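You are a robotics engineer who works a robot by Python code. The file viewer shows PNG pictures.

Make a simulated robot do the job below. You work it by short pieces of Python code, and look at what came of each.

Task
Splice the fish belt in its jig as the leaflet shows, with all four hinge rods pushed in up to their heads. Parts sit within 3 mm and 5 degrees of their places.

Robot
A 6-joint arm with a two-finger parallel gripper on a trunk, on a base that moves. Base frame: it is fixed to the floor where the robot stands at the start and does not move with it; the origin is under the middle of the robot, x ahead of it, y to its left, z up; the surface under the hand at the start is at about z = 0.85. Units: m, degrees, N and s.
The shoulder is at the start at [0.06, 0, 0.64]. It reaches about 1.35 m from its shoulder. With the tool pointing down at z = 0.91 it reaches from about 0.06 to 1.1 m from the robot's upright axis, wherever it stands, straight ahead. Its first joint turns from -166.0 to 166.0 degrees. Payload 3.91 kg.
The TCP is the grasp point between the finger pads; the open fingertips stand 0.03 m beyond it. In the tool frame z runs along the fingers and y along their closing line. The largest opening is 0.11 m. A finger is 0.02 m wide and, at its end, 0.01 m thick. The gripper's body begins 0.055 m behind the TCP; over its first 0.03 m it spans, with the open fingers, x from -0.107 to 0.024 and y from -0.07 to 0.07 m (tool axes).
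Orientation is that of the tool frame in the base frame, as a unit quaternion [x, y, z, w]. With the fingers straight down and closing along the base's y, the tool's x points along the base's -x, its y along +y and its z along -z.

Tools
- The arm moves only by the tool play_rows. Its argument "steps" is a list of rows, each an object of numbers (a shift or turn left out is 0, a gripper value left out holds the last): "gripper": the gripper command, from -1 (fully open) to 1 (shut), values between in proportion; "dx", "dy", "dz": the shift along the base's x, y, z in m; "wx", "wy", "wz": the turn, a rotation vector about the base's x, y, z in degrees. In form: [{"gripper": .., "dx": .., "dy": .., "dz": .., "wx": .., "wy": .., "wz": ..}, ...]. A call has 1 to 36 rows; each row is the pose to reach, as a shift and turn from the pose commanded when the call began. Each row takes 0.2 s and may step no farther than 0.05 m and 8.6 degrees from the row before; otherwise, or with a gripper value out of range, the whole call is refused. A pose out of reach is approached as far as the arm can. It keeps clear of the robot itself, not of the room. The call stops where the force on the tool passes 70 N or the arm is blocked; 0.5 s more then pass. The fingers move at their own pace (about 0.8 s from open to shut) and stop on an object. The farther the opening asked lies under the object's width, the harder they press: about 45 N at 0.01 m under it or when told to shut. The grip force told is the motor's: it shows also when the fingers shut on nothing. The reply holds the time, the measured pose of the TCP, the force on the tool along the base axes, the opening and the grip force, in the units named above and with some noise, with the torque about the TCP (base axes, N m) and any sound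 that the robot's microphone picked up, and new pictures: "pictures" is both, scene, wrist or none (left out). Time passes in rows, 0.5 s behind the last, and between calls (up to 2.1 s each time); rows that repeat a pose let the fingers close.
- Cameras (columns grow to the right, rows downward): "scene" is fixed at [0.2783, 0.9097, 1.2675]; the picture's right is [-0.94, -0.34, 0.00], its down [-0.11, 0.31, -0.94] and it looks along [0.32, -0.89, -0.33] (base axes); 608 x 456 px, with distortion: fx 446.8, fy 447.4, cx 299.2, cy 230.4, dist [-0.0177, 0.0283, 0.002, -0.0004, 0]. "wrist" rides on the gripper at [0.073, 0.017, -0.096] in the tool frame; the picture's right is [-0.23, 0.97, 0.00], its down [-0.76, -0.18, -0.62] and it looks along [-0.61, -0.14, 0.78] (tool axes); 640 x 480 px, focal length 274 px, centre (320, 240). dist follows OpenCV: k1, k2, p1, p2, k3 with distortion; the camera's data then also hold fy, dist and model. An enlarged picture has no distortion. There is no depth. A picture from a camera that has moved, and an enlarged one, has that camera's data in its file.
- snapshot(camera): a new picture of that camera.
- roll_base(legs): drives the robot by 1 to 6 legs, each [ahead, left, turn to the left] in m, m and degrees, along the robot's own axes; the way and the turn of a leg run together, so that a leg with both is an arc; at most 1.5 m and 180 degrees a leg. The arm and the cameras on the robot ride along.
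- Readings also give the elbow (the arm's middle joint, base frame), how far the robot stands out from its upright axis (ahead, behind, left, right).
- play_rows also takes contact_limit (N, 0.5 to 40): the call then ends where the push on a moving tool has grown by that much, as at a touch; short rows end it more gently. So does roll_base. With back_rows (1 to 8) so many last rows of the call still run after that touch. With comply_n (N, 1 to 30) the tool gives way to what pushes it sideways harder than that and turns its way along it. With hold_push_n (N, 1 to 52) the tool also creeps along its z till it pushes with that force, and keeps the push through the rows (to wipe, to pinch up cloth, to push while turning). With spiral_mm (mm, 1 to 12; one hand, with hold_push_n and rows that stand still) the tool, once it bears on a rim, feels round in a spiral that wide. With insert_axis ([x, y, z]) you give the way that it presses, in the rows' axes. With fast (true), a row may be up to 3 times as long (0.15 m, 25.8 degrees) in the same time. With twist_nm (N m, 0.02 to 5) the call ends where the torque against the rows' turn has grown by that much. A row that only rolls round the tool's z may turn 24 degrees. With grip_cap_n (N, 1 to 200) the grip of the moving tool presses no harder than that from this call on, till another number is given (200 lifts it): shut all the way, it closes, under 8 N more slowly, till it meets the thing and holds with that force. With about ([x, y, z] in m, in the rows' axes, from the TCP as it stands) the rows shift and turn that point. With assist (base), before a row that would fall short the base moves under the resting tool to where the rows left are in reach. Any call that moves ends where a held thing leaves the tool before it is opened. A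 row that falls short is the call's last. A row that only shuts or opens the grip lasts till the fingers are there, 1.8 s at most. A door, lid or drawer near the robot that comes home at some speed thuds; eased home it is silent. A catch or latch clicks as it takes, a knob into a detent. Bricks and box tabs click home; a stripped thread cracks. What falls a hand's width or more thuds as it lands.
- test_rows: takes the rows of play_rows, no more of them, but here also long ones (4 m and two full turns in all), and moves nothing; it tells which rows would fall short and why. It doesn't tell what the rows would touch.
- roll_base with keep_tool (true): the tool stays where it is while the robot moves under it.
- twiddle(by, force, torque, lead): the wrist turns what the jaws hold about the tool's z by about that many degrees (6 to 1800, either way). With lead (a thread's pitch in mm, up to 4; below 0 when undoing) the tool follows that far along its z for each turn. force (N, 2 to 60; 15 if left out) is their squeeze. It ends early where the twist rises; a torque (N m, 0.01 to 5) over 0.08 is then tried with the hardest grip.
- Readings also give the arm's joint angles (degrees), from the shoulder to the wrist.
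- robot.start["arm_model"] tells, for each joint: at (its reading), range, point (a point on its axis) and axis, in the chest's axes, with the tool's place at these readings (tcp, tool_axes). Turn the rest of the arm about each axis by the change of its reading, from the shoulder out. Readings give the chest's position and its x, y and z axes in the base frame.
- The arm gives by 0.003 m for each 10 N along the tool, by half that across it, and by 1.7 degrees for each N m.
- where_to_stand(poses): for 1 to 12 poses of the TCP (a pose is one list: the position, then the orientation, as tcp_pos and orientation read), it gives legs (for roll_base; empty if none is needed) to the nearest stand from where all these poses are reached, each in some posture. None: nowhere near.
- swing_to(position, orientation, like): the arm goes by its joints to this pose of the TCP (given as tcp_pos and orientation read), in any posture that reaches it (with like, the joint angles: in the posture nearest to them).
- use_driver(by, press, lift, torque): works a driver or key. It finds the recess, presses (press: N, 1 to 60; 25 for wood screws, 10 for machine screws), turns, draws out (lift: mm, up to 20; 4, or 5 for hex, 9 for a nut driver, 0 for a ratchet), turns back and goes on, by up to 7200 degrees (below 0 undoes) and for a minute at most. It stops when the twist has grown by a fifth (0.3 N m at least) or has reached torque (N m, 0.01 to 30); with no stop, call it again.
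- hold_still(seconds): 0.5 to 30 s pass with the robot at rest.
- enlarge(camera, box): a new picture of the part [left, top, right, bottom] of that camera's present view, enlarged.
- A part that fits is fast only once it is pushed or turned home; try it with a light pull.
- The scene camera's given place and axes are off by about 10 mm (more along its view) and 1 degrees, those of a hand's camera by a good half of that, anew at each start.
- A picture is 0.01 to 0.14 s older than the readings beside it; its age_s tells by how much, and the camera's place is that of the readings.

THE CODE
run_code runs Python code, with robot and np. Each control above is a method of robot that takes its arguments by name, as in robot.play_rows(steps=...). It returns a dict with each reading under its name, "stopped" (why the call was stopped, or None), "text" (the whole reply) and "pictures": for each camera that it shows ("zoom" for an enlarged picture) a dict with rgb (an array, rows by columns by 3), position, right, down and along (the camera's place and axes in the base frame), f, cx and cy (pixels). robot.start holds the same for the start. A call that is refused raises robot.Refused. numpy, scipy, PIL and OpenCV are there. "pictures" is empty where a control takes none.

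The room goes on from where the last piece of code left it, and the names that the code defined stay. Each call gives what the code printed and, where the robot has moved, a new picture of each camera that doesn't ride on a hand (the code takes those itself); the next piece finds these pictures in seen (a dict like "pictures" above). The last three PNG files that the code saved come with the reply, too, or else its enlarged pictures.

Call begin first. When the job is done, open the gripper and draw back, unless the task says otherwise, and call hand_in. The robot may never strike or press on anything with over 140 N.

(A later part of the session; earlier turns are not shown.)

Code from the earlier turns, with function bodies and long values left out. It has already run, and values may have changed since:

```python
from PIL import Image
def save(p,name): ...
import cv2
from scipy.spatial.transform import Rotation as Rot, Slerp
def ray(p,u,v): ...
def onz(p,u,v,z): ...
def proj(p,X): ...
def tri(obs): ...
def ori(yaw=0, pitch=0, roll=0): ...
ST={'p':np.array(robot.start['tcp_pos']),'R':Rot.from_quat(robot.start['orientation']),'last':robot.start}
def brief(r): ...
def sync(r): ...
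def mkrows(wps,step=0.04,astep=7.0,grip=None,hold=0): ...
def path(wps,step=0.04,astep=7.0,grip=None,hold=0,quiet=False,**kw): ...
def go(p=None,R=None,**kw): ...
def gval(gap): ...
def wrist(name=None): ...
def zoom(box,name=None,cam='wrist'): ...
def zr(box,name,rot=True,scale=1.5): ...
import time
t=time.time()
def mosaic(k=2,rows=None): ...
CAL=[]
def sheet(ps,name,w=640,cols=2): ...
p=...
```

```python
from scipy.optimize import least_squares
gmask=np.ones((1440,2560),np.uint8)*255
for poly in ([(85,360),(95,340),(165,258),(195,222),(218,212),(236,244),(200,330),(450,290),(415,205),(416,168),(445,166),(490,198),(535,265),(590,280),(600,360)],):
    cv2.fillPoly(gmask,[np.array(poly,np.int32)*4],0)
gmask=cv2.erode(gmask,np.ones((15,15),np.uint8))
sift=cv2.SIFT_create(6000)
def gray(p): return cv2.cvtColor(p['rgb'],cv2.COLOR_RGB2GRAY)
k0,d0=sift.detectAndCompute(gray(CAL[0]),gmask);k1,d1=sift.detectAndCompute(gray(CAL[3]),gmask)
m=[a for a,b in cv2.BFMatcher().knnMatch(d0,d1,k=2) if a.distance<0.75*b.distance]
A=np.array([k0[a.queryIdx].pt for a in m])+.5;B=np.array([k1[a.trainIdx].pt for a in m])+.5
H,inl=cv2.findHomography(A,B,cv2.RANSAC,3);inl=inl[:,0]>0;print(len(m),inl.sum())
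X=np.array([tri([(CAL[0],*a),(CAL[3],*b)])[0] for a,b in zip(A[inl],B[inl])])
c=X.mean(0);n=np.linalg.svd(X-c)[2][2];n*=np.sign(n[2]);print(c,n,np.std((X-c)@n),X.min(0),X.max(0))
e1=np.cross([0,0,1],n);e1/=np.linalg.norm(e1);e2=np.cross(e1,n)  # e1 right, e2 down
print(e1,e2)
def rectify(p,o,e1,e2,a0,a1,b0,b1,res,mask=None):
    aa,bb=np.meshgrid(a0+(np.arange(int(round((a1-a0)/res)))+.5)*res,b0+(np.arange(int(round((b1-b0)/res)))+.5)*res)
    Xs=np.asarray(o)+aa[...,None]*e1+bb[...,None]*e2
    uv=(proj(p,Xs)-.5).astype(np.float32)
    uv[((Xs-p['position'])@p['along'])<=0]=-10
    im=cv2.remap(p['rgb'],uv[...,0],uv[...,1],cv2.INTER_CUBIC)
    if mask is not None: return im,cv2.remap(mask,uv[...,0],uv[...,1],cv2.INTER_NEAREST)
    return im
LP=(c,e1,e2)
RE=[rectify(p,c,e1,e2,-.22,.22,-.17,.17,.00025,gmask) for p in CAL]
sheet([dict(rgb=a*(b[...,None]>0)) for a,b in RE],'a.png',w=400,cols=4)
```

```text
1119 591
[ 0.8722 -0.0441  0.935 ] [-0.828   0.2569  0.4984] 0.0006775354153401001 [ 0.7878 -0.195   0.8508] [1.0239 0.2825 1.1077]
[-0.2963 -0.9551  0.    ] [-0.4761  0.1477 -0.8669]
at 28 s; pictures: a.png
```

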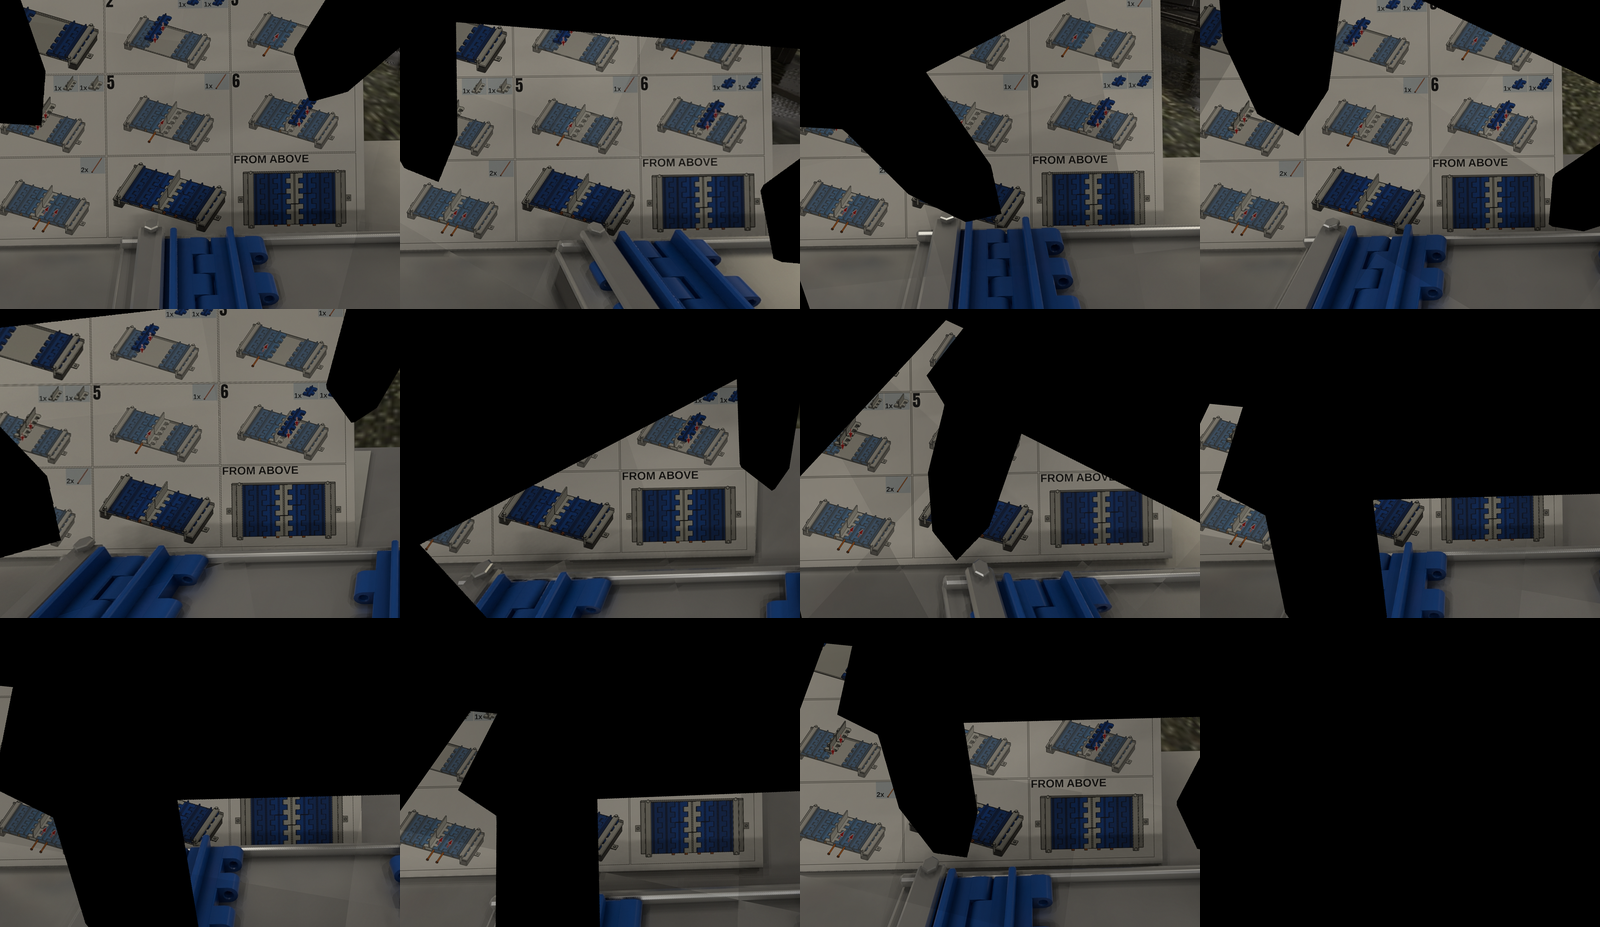

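```python
res=.00025;a0,b0=-.22,-.17
G=[cv2.cvtColor(a,cv2.COLOR_RGB2GRAY) for a,b in RE]
refmask=cv2.erode(RE[0][1],np.ones((70,70),np.uint8));refmask[960:]=0;refmask[:,1560:]=0;refmask[:40]=0;refmask[:,:40]=0
pts=cv2.goodFeaturesToTrack(G[0],300,0.03,35,mask=refmask,blockSize=15)[:,0]
k0,d0=sift.detectAndCompute(G[0],refmask)
OBS=[]
def r2X(q): return c+(a0+(q[:,:1]+.5)*res)*e1+(b0+(q[:,1:]+.5)*res)*e2
for j,uv in enumerate(proj(CAL[0],r2X(pts))): OBS.append((0,j,*uv))
for i in range(1,len(CAL)):
    k1,d1=sift.detectAndCompute(G[i],RE[i][1])
    m=[a for a,b in cv2.BFMatcher().knnMatch(d0,d1,k=2) if a.distance<0.8*b.distance]
    A=np.array([k0[a.queryIdx].pt for a in m]);B=np.array([k1[a.trainIdx].pt for a in m])
    ok=np.linalg.norm(A-B,axis=1)<120
    H,inl=cv2.findHomography(A[ok],B[ok],cv2.RANSAC,2.5)
    Wp=cv2.warpPerspective(G[i],H,G[0].shape[::-1],flags=cv2.INTER_CUBIC|cv2.WARP_INVERSE_MAP)
    Wm=cv2.warpPerspective(RE[i][1],H,G[0].shape[::-1],flags=cv2.INTER_NEAREST|cv2.WARP_INVERSE_MAP)
    cnt=0
    for j,(x,y) in enumerate(pts.astype(int)):
        h=24;s=6
        if Wm[y-h-s:y+h+s+1,x-h-s:x+h+s+1].min()==0: continue
        sc=cv2.matchTemplate(Wp[y-h-s:y+h+s+1,x-h-s:x+h+s+1],G[0][y-h:y+h+1,x-h:x+h+1],cv2.TM_CCOEFF_NORMED)
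        yy,xx=np.unravel_index(sc.argmax(),sc.shape)
        if sc.max()<0.88 or min(yy,xx)==0 or max(yy,xx)==2*s: continue
        dx=.5*(sc[yy,xx-1]-sc[yy,xx+1])/(sc[yy,xx-1]-2*sc[yy,xx]+sc[yy,xx+1]);dy=.5*(sc[yy-1,xx]-sc[yy+1,xx])/(sc[yy-1,xx]-2*sc[yy,xx]+sc[yy+1,xx])
        q=cv2.perspectiveTransform(np.array([[[x+xx-s+dx,y+yy-s+dy]]],float),H)[0]
        OBS.append((i,j,*proj(CAL[i],r2X(q))[0]));cnt+=1
    print(i,inl.sum(),cnt)
OBS=np.array(OBS);oi=OBS[:,0].astype(int);oj=OBS[:,1].astype(int)
def camR(p):
    M=np.stack([p['right'],p['down'],p['along']],1);U,_,V=np.linalg.svd(M);return U@V
RC=np.array([camR(p) for p in CAL]);PC=np.array([p['position'] for p in CAL])
# leaflet points: ray of ref view hit with plane
def resid(x,percam=True,sp=.0003,sr=.0005,intr=True):
    dR=Rot.from_rotvec(x[:3]).as_matrix();dt=x[3:6];f=CAL[0]['f']*(1+x[6]);k1=x[7];cx=1280+x[8]*1000;cy=960+x[9]*1000
    pl=x[10:13];pc=x[13:].reshape(-1,6)
    Rs=Rot.from_rotvec(pc[:,:3]).as_matrix()@RC@dR;Ps=PC+RC@dt+pc[:,3:]
    xy=(OBS[:,2:]-[cx,cy])/f;xy=xy*(1+k1*(xy**2).sum(1,keepdims=True))
    n0=len(pts);d=np.c_[xy[:n0],np.ones(n0)]@Rs[0].T
    nn=n+pl[0]*e1+pl[1]*e2;cc=c+pl[2]*n
    X=Ps[0]+d*(((cc-Ps[0])@nn)/(d@nn))[:,None]
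    Y=np.einsum('nij,ni->nj',Rs[oi],X[oj]-Ps[oi])
    e=((Y[:,:2]/Y[:,2:]-xy)*f)[n0:].ravel()/0.5
    pri=np.r_[(pc[:,:3]/sr).ravel(),(pc[:,3:]/sp).ravel(),x[6:10]/(0.02 if intr else 1e-6)]
    return np.r_[e,pri]
for sp,sr,intr in [(1e-6,1e-6,False),(1e-6,1e-6,True),(.0002,.0003,False),(.0002,.0003,True)]:
    s=least_squares(resid,np.zeros(13+6*len(CAL)),kwargs=dict(sp=sp,sr=sr,intr=intr),x_scale=1e-3,loss='soft_l1',max_nfev=60)
    ne=2*(len(OBS)-len(pts))
    print(sp,intr,'rms px',np.std(s.fun[:ne])*.5,'rot',np.degrees(s.x[:3]),'t mm',s.x[3:6]*1000,'intr',s.x[6:10])
    if sp>1e-5: print(np.c_[np.degrees(s.x[13:].reshape(-1,6)[:,:3]),s.x[13:].reshape(-1,6)[:,3:]*1000].round(2))
for p in CAL: print(Rot.from_quat(p['q']).inv().apply(p['position']-p['tcp']),Rot.from_quat(p['q']).inv().apply(p['along']),Rot.from_quat(p['q']).inv().apply(p['right']))
```

```text
1 669 191
2 588 124
3 712 185
4 659 200
5 483 76
6 441 73
7 219 24
8 195 25
9 273 43
10 494 110
1e-06 False rms px 2.091834120919065 rot [0.1987 0.0258 0.6273] t mm [ 1.3657 -4.5071 -6.3724] intr [-0. -0. -0. -0.]
1e-06 True rms px 1.9237669621878906 rot [ 0.1702 -0.0255  0.3552] t mm [ 1.3434 -3.1734 -4.565 ] intr [-0.0018 -0.0004 -0.0013  0.0016]
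0.0002 False rms px 0.08662993101632725 rot [0.1778 0.0161 0.5203] t mm [ 0.0625 -3.4282 -6.4962] intr [-0. -0. -0.  0.]
[[ 0.03  0.01  0.01 -0.8   0.22 -0.37]
 [-0.04 -0.01  0.01  1.12  0.05 -0.02]
 [-0.   -0.   -0.   -0.99 -0.2   0.24]
 [ 0.03 -0.02  0.    0.28 -0.02  1.61]
 [-0.02 -0.01 -0.01  0.14 -0.27 -0.68]
 [-0.01  0.   -0.    0.04 -0.13 -1.06]
 [ 0.    0.02 -0.02 -0.54 -0.23 -0.09]
 [ 0.   -0.02  0.01  0.33  1.07  0.34]
 [ 0.01 -0.    0.04 -0.89  0.7   0.22]
 [ 0.02  0.   -0.    0.08  0.89 -0.84]
 [-0.05  0.02 -0.04  0.02 -0.86  0.5 ]]
0.0002 True rms px 0.08630909706375203 rot [0.1693 0.0175 0.5247] t mm [ 0.0338 -3.4398 -6.369 ] intr [-0.0005 -0.      0.0001  0.0002]
[[ 0.03  0.01  0.01 -0.77  0.25 -0.33]
 [-0.04 -0.01  0.01  1.16  0.04 -0.03]
 [-0.   -0.   -0.   -0.98 -0.21  0.24]
 [ 0.03 -0.02  0.    0.3  -0.04  1.63]
 [-0.02 -0.01 -0.02  0.13 -0.26 -0.68]
 [-0.01  0.   -0.    0.04 -0.12 -1.07]
 [ 0.    0.02 -0.02 -0.54 -0.19 -0.06]
 [ 0.   -0.02  0.01  0.34  1.07  0.31]
 [ 0.01 -0.    0.04 -0.86  0.69  0.19]
 [ 0.01  0.   -0.    0.08  0.9  -0.85]
 [-0.05  0.02 -0.03  0.02 -0.87  0.49]]
[ 0.0723  0.0169 -0.0962] [-0.6072 -0.1411  0.7819] [-0.2275  0.9738 -0.0009]
[ 0.0714  0.0164 -0.0967] [-0.604  -0.1421  0.7842] [-0.2265  0.9739  0.0021]
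[ 0.0722  0.0192 -0.0958] [-0.6068 -0.1415  0.7822] [-0.2279  0.9737 -0.0006]
[ 0.0734  0.0171 -0.094 ] [-0.6088 -0.145   0.7799] [-0.2282  0.9735  0.0029]
[ 0.0717  0.0168 -0.0967] [-0.6059 -0.1391  0.7833] [-0.2263  0.974  -0.0021]
[ 0.0737  0.0172 -0.0975] [-0.606  -0.1398  0.7831] [-0.2254  0.9744 -0.0004]
[ 0.0726  0.018  -0.0961] [-0.6073 -0.1415  0.7817] [-0.2292  0.9734 -0.0018]
[ 0.0737  0.016  -0.0954] [-0.6065 -0.1429  0.7822] [-0.2288  0.9735  0.0004]
[ 0.073   0.0173 -0.0949] [-0.6071 -0.1453  0.7812] [-0.2294  0.9734  0.0027]
[ 0.073   0.0168 -0.0967] [-0.6082 -0.1428  0.7808] [-0.2282  0.9736  0.0003]
[ 0.0737  0.0183 -0.0939] [-0.6087 -0.1379  0.7812] [-0.2253  0.9743 -0.0035]
at 28 s; pictures: none, as the robot has not moved
```

```python
cmd=[((0.66,0.04,1.13),(-8,35,0)),((0.68,0.18,1.10),(-40,25,0)),((0.62,0.0,1.08),(-16,30,-25)),((0.62,-0.05,1.08),(-16,30,25)),((0.64,-0.15,1.10),(25,30,0)),((0.68,-0.14,1.08),(30,0,0)),((0.70,0.06,1.08),(-65,0,0)),((0.60,-0.06,1.05),(-16,0,0)),((0.52,-0.06,1.05),(-16,10,0)),((0.68,-0.10,1.10),(-16,-20,0)),((0.70,-0.06,1.06),(-16,8,0))]
PC0=np.array([p['position'] for p in CAL])
Rtc=Rot.from_matrix([Rot.from_quat(p['q']).inv().as_matrix()@camR(p) for p in CAL]).mean();print(Rtc.as_matrix())
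off=np.array([.073,.017,-.096])
Rt=[Rot.from_matrix(camR(p))*Rtc.inv() for p in CAL]
print('cam-derived tool rot vs cmd / reading (deg)')
for R_,p,(pp,o) in zip(Rt,CAL,cmd): print(np.degrees((R_*ori(*o).inv()).as_rotvec()).round(2),np.degrees((R_*Rot.from_quat(p['q']).inv()).as_rotvec()).round(2), ((p['position']-R_.apply(off)-p['tcp'])*1000).round(1),((p['tcp']-pp)*1000).round(1))
for nm,PC in dict(cmd=np.array([np.array(pp)+R_.apply(off) for R_,(pp,o) in zip(Rt,cmd)]),tcp=np.array([p['tcp']+R_.apply(off) for R_,p in zip(Rt,CAL)]),cam=PC0).items():
    s=least_squares(resid,np.zeros(13+6*len(CAL)),kwargs=dict(sp=.0007,sr=.0002,intr=False),x_scale=1e-3,loss='linear',max_nfev=60)
    print(nm,'rms px',np.std(s.fun[:ne])*.5,'rot',np.degrees(s.x[:3]),'t mm',s.x[3:6]*1000,'pos rms',s.x[13:].reshape(-1,6)[:,3:].std(0)*1000)
    print(np.c_[np.degrees(s.x[13:].reshape(-1,6)[:,:3]),s.x[13:].reshape(-1,6)[:,3:]*1000].round(2))
```

```text
[[-0.2275 -0.7615 -0.607 ]
 [ 0.9738 -0.178  -0.1417]
 [-0.0001 -0.6233  0.782 ]]
cam-derived tool rot vs cmd / reading (deg)
[-0.21 -0.02  0.01] [ 0.03 -0.02  0.03] [ 0.5 -0.1  0.6] [-0.7  1.7 -0.8]
[-0.11  0.1   0.09] [0.08 0.24 0.02] [ 0.3 -1.1  0.9] [-0.2  3.3  1.2]
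[ 0.    0.1  -0.19] [ 0.04 -0.   -0.01] [ 1.4  1.8 -0.8] [-0.9  0.3  0.2]
[ 0.11  0.18 -0.1 ] [-0.17 -0.03 -0.19] [ 0.8  0.2 -1.5] [-1.9  0.5  0.4]
[0.19 0.11 0.04] [0.04 0.12 0.13] [0.7 0.4 1.1] [-1.9  1.9  0. ]
[0.18 0.28 0.14] [-0.01  0.11  0.13] [-0.9 -0.   1.3] [-1.2  1.9  1.2]
[-0.06 -0.2   0.22] [-0.  -0.1 -0.1] [1.2 0.  0.1] [0.2 1.6 0.4]
[0.1  0.01 0.18] [-0.02  0.02 -0.08] [-1.  -0.9 -0.6] [0.8 1.3 1.9]
[-0.01  0.26  0.06] [-0.16  0.01 -0.14] [ 0.1 -0.2 -1. ] [-0.7  1.2  1.2]
[-0.08 -0.2   0.22] [-0.08 -0.08 -0.02] [ 0.3 -0.4  0.8] [ 0.5 -0.2  1.2]
[0.   0.11 0.13] [ 0.12 -0.15  0.16] [ 0.3  1.7 -2.1] [-0.2  1.   1.9]
cmd rms px 0.09816974038729953 rot [ 0.1723 -0.0005  0.5503] t mm [ 1.6797 -3.2254 -7.4164] pos rms [0.5937 0.5085 0.7551]
[[ 0.02 -0.    0.01 -0.17 -0.15 -1.26]
 [-0.02 -0.    0.01  1.01 -0.03  1.52]
 [ 0.   -0.   -0.    0.   -0.27 -0.16]
 [ 0.02 -0.   -0.   -0.04 -0.58 -0.62]
 [-0.01 -0.01  0.    0.61  0.89 -0.29]
 [ 0.    0.    0.   -0.81  0.52  0.58]
 [ 0.01  0.   -0.01 -0.42  0.22 -0.41]
 [ 0.   -0.    0.    0.31  0.04  1.02]
 [ 0.    0.    0.   -1.13  0.47 -0.21]
 [ 0.01 -0.   -0.01  0.46 -1.03  0.3 ]
 [-0.02  0.01 -0.01  0.19 -0.09 -0.46]]
tcp rms px 0.09788978412059333 rot [ 0.1726 -0.0002  0.5467] t mm [ 1.0806 -3.9269 -5.7889] pos rms [0.6412 0.6881 0.5838]
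[[ 0.02 -0.    0.01 -0.73 -0.34  0.05]
 [-0.03  0.    0.01  0.81 -1.36  1.03]
 [ 0.   -0.    0.    0.01  1.5  -0.17]
 [ 0.02 -0.   -0.    0.65 -0.13 -0.25]
 [-0.01 -0.01  0.    1.06 -0.39  0.32]
 [-0.    0.    0.   -0.31 -0.46  0.41]
 [ 0.01  0.   -0.01 -0.15 -0.1   0.21]
 [ 0.    0.    0.   -0.71  0.05  0.13]
 [ 0.    0.    0.   -1.01  0.67 -0.49]
 [ 0.01 -0.   -0.01  0.38  0.27  0.16]
 [-0.02  0.01 -0.01 -0.01  0.3  -1.41]]
cam rms px 0.09809786826370535 rot [0.1739 0.     0.5466] t mm [ 0.6188 -3.6267 -6.1304] pos rms [0.6733 0.6839 0.6934]
[[ 0.02 -0.    0.01 -0.78 -0.   -0.57]
 [-0.02  0.    0.01  1.13 -0.15  0.08]
 [-0.   -0.   -0.   -0.94 -0.27  0.33]
 [ 0.02 -0.01 -0.    0.32 -0.12  1.41]
 [-0.01 -0.01  0.    0.52 -0.63 -0.79]
 [-0.    0.    0.    0.5  -0.33 -1.03]
 [ 0.01  0.   -0.01 -0.72 -0.15 -0.08]
 [ 0.   -0.    0.    0.53  1.08  0.53]
 [ 0.   -0.    0.   -0.87  0.98  0.36]
 [ 0.01  0.   -0.01  0.25  0.87 -0.72]
 [-0.02  0.01 -0.01  0.07 -1.27  0.48]]
at 28 s; pictures: none, as the robot has not moved
```

```python
Pa=np.array([np.array(pp)+R_.apply(off) for R_,(pp,o) in zip(Rt,cmd)]);Pb=np.array([p['tcp']+R_.apply(off) for R_,p in zip(Rt,CAL)])
Pa=Pa+(Pb-Pa).mean(0);print('mean reading-cmd',(np.array([p['tcp'] for p in CAL])-np.array([pp for pp,o in cmd])).mean(0))
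for nm,PC in dict(all3=(Pa+Pb+PC0)/3,two=(Pb+PC0)/2).items():
    s=least_squares(resid,np.zeros(13+6*len(CAL)),kwargs=dict(sp=.0007,sr=.0001,intr=False),x_scale=1e-3,loss='linear',max_nfev=60)
    print(nm,'rms px',np.std(s.fun[:ne])*.5,'rot',np.degrees(s.x[:3]),'t mm',s.x[3:6]*1000,'pos rms',s.x[13:].reshape(-1,6)[:,3:].std(0)*1000)
    if nm=='all3': SOL=s.x.copy();PCs=PC.copy()
dRc=Rot.from_rotvec(SOL[:3]).as_matrix();dtc=SOL[3:6]
def setpose(p,Rm,P):
    q=dict(p);q['right'],q['down'],q['along']=Rm.T;q['position']=P;return q
CF=[]
for i,p in enumerate(CAL):
    pc=SOL[13:].reshape(-1,6)[i]
    CF.append(setpose(p,Rot.from_rotvec(pc[:3]).as_matrix()@RC[i]@dRc,PCs[i]+RC[i]@dtc+pc[3:]))
print('cam in tool',off+Rtc.apply(dtc))
Image.fromarray(CF[7]['rgb']).resize((1920,1080)).save('a.png')
Image.fromarray(CF[8]['rgb']).resize((1920,1080)).save('b.png')
```

```text
mean reading-cmd [-0.0006  0.0013  0.0008]
all3 rms px 0.11288466717115742 rot [ 0.1711 -0.0053  0.5591] t mm [ 1.171  -3.6471 -6.4138] pos rms [0.5639 0.3654 0.4225]
two rms px 0.11288637487270511 rot [ 0.1713 -0.0053  0.558 ] t mm [ 0.8953 -3.8342 -5.9279] pos rms [0.5947 0.5516 0.3556]
cam in tool [ 0.0794  0.0197 -0.0987]
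at 28 s; pictures: a.png, b.png
```

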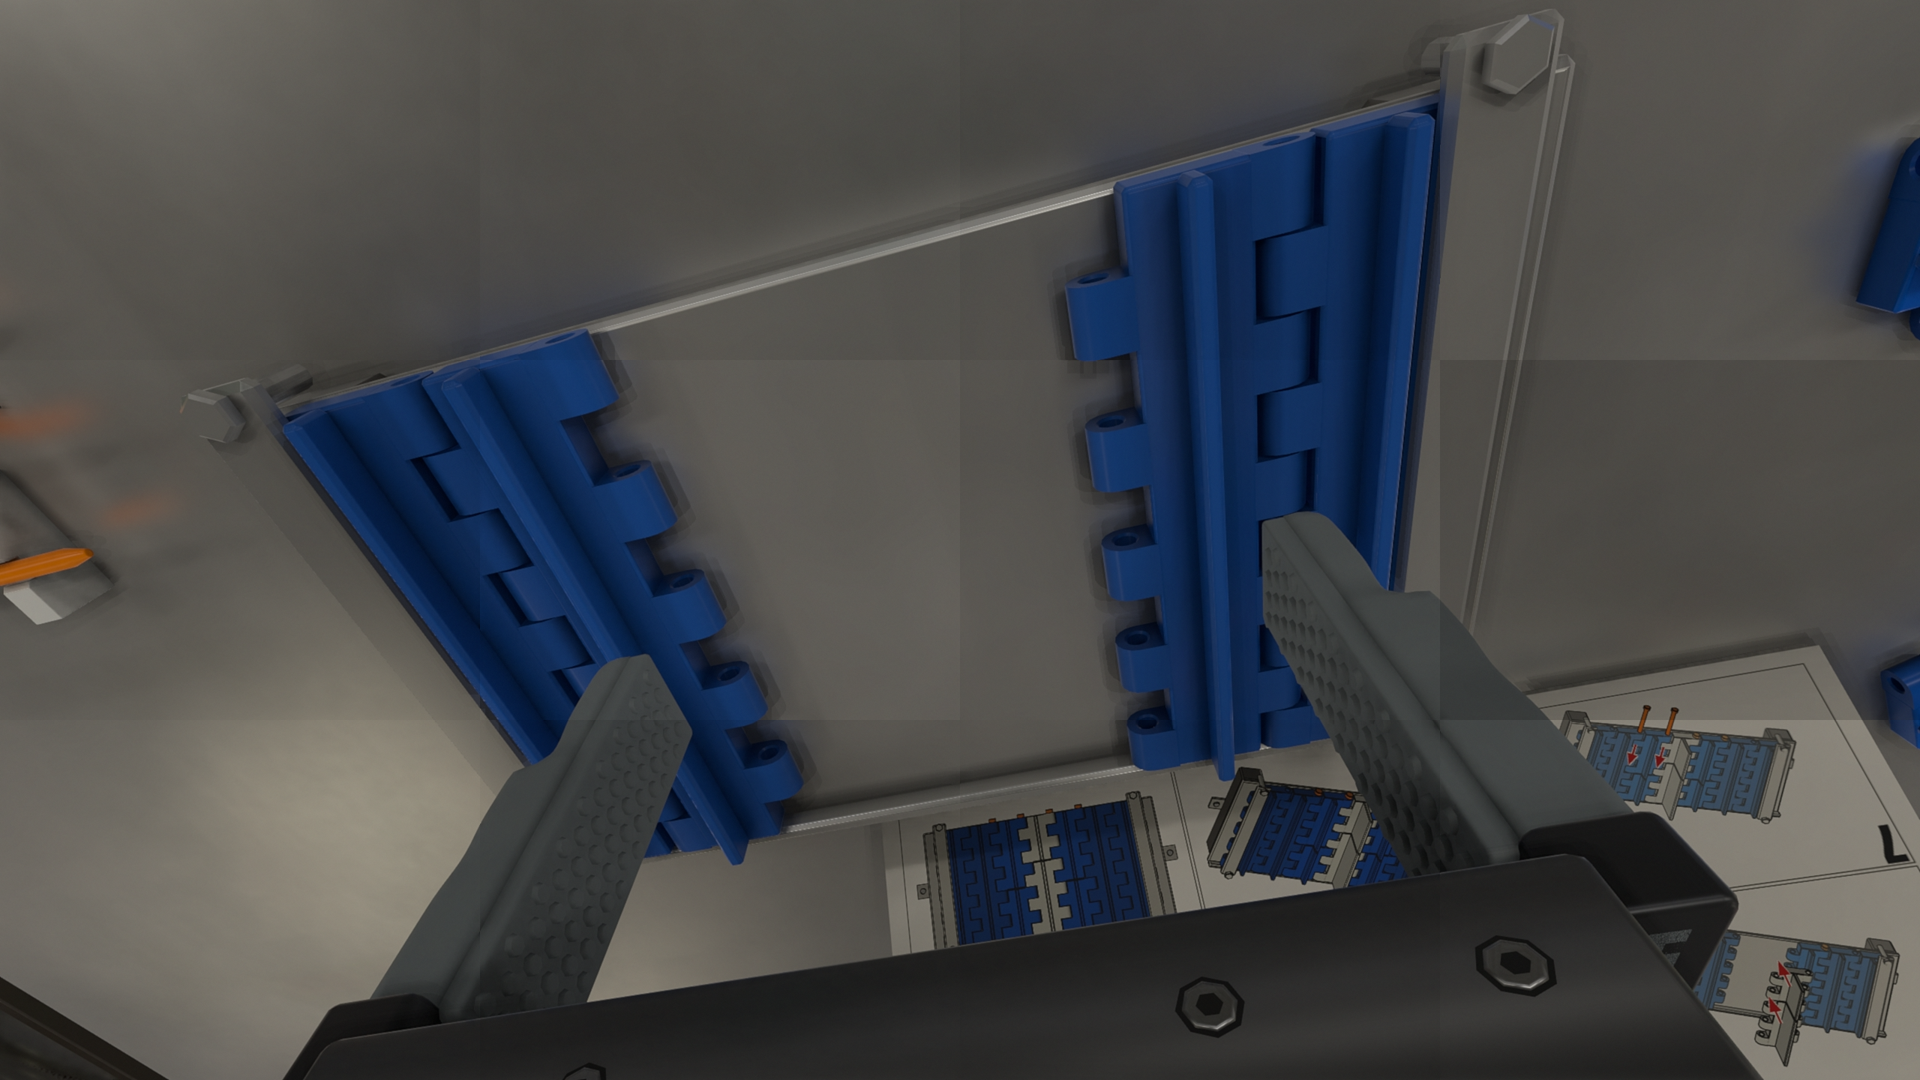

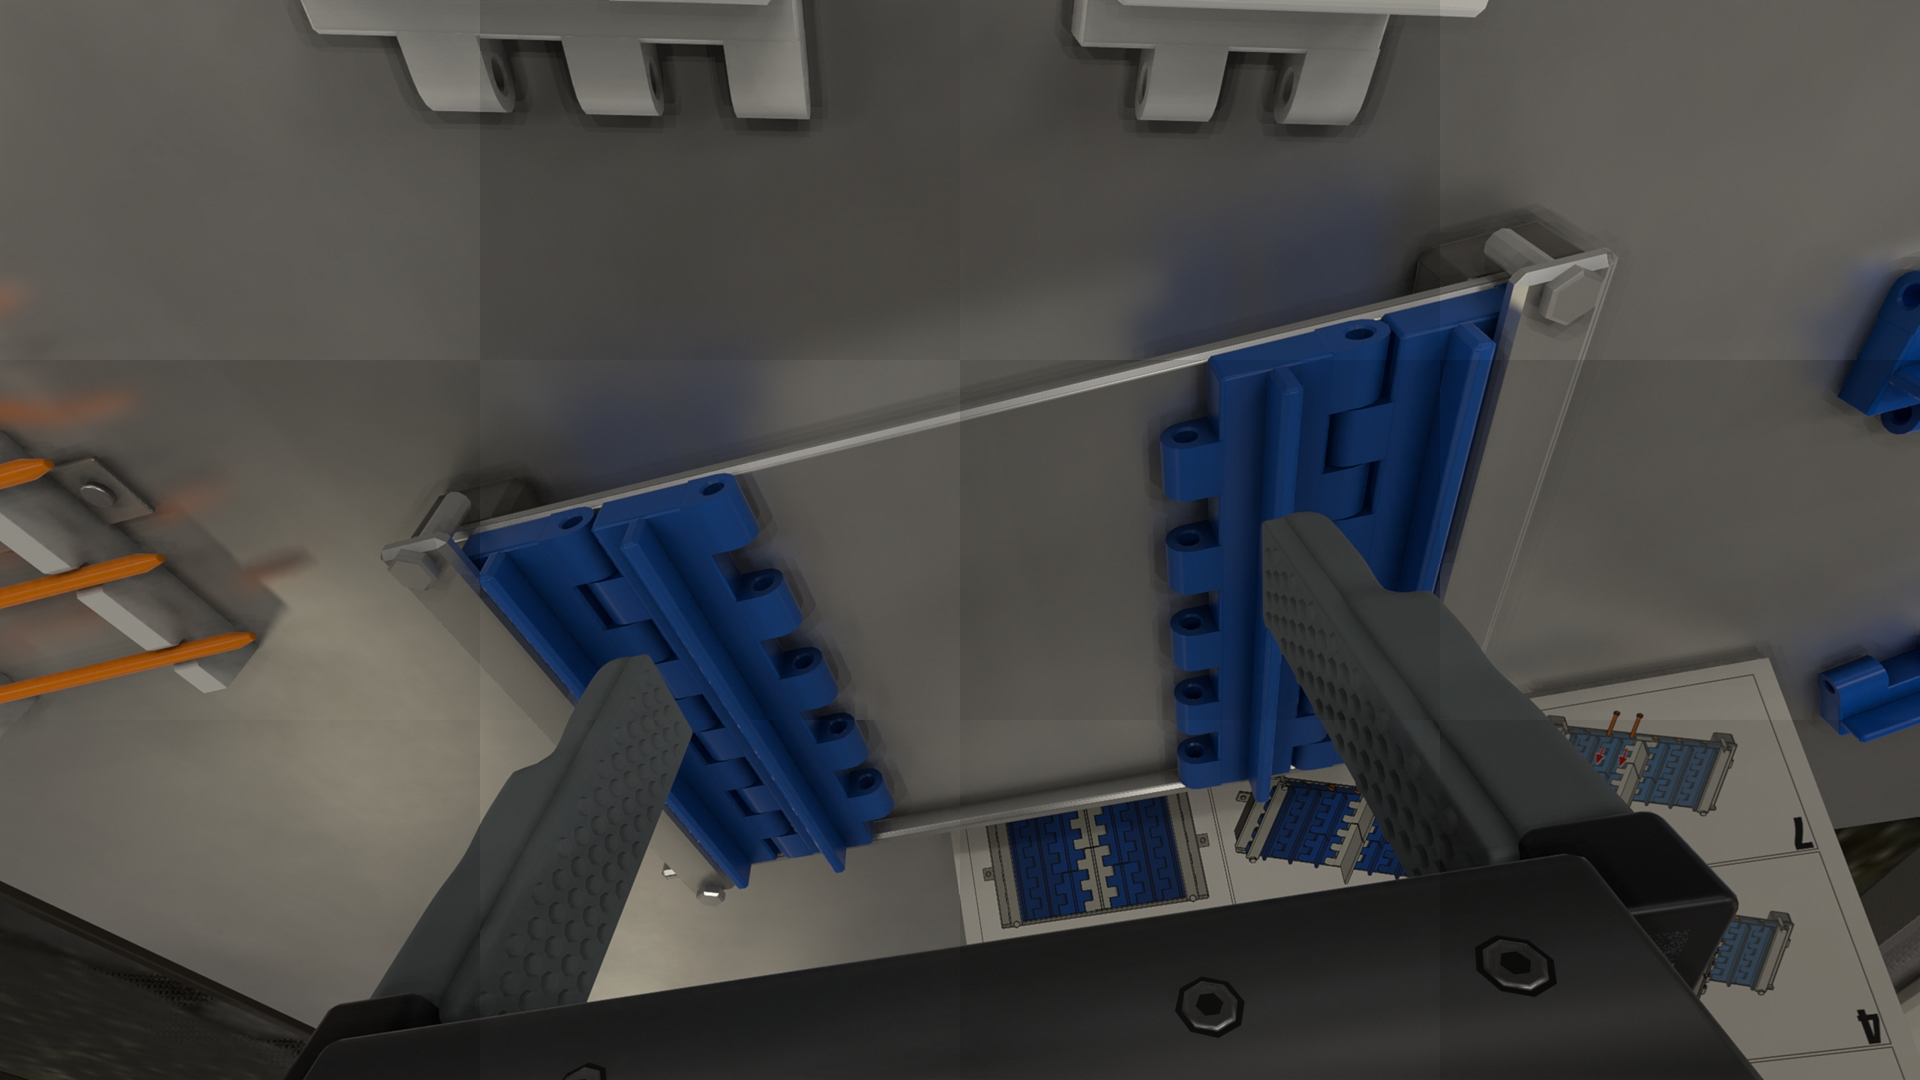

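```python
k=4/3
L7=[(1095,279),(1110,422),(1125,540),(1137,638),(1147,722)];R7=[(568,339),(628,472),(682,581),(727,674),(767,752)]
L8=[(1186,436),(1188,538),(1190,622),(1192,692),(1194,750)];R8=[(712,488),(761,583),(802,661),(836,726),(866,781)]
def T2(a,b,i=7,j=8): return tri([(CF[i],a[0]*k,a[1]*k),(CF[j],b[0]*k,b[1]*k)])
HL=[];HR=[]
for a,b in zip(L7,L8): X,e=T2(a,b);HL.append(X);print(X,e)
for a,b in zip(R7,R8): X,e=T2(a,b);HR.append(X);print(X,e)
HL=np.array(HL);HR=np.array(HR)
d=(HL[-1]-HL[0]+HR[-1]-HR[0])/2;print(d,np.linalg.norm(d)/4,np.degrees(np.arctan2(d[1],d[0])))
d2=(HL-HR).mean(0);print(d2)
for nm,a,b in [('ribtopL near',(1196,183),(1289,387)),('ribtopL far',(1225,778),(1262,798)),('ribtopR near',(450,384),(630,545)),('ribtopR far',(736,862),(840,870)),('hingeL',(1282,141),(1359,334)),('rodtip',(93,554),(256,636))]:
    print(nm,T2(a,b))
```

```text
[ 0.5876 -0.0062  0.8981] [array([ 0.2, -0.1]), array([-0.1,  0.1])]
[ 0.626  -0.0178  0.8976] [array([ 0.8, -0.4]), array([-0.8,  0.3])]
[ 0.6651 -0.029   0.8969] [array([ 0., -0.]), array([-0.,  0.])]
[ 0.7031 -0.0401  0.8977] [array([-0.4,  0.2]), array([ 0.3, -0.1])]
[ 0.7428 -0.0514  0.8964] [array([ 0.1, -0. ]), array([-0.1,  0. ])]
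[ 0.5274 -0.146   0.895 ] [array([-3. ,  1.5]), array([ 2.4, -1.6])]
[ 0.5655 -0.1577  0.896 ] [array([-0.,  0.]), array([ 0., -0.])]
[ 0.6036 -0.1685  0.8968] [array([ 0.2, -0.1]), array([-0.2,  0.1])]
[ 0.6421 -0.1799  0.8969] [array([ 0.9, -0.6]), array([-0.8,  0.6])]
[ 0.6796 -0.1898  0.8981] [array([ 1. , -0.7]), array([-0.8,  0.6])]
[ 0.1537 -0.0445  0.0007] 0.04000881379049366 -16.134845651626904
[0.0613 0.1394 0.0008]
ribtopL near (array([0.5764, 0.0227, 0.9157]), [array([ 1.6, -0.9]), array([-1.5,  0.5])])
ribtopL far (array([ 0.7667, -0.0323,  0.9166]), [array([ 1.6, -0.6]), array([-1.4,  0.4])])
ribtopR near (array([ 0.5203, -0.1689,  0.9191]), [array([ 1.8, -0.9]), array([-1.4,  1. ])])
ribtopR far (array([ 0.7084, -0.2235,  0.9194]), [array([ 0.7, -0.5]), array([-0.5,  0.5])])
hingeL (array([0.582 , 0.0471, 0.8987]), [array([-0.3,  0.2]), array([ 0.3, -0.1])])
rodtip (array([ 0.4949, -0.3658,  0.8705]), [array([ 1. , -0.4]), array([-0.7,  0.5])])
at 28 s; pictures: none, as the robot has not moved
```

```python
def fixpic(p,r=None):
    r=r or ST['last']
    Rm=camR(p);Rtool=Rot.from_matrix(Rm)*Rtc.inv()
    P=(np.array(r['tcp_pos'])+Rtool.apply(off)+p['position'])/2
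    q=setpose(p,Rm@dRc,P+Rm@dtc);q['Rt']=Rtool;q['Pt']=P-Rtool.apply(off);q['cmd']=ST['p'].copy();return q
def look(k=4,rows=3): return fixpic(mosaic(k,rows))
def show(p,name,box=None,w=1600):
    im=Image.fromarray(p['rgb'] if isinstance(p,dict) else p)
    if box is not None: im=im.crop(tuple(int(b) for b in box))
    im.resize((w,int(im.height*w/im.width)),Image.LANCZOS).save(name)
V={}
go((0.48,-0.03,1.02),ori(-16,30),hold=3);V['front1']=look()
go((0.46,-0.05,1.06),ori(-16,-12),hold=3);V['white1']=look()
go((0.42,-0.10,1.06),ori(70,0),hold=3);V['white2']=look()
show(V['front1'],'a.png',w=1920);show(V['white1'],'b.png',w=1920);show(V['white2'],'c.png',w=1920)
```

```text
t 30.1 p [0.4816, -0.0284, 1.021] F [-0.3, 0.1, -0.2] T [0.03, 0.01, 0.01] gap 0.1099 gf 0.0 stop None
   > mean force: [-0.12, 0.22, -0.59]
   > joints allow a turn about the tool's z of: [150.0, -190.0]
t 32.0 p [0.4586, -0.0481, 1.0621] F [-0.6, -0.7, -0.4] T [0.04, -0.01, -0.01] gap 0.1099 gf 0.0 stop None
   > mean force: [-0.67, 0.19, 0.17]
   > joints allow a turn about the tool's z of: [160.0, -170.0]
t 35.3 p [0.42, -0.0977, 1.0613] F [-0.4, -0.9, 0.2] T [-0.03, 0.01, -0.03] gap 0.1099 gf 0.1 stop None
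   > mean force: [-0.1, 0.01, 0.11]
   > joints allow a turn about the tool's z of: [250.0, -80.0]
at 35 s; pictures: scene, a.png, b.png, c.png
```

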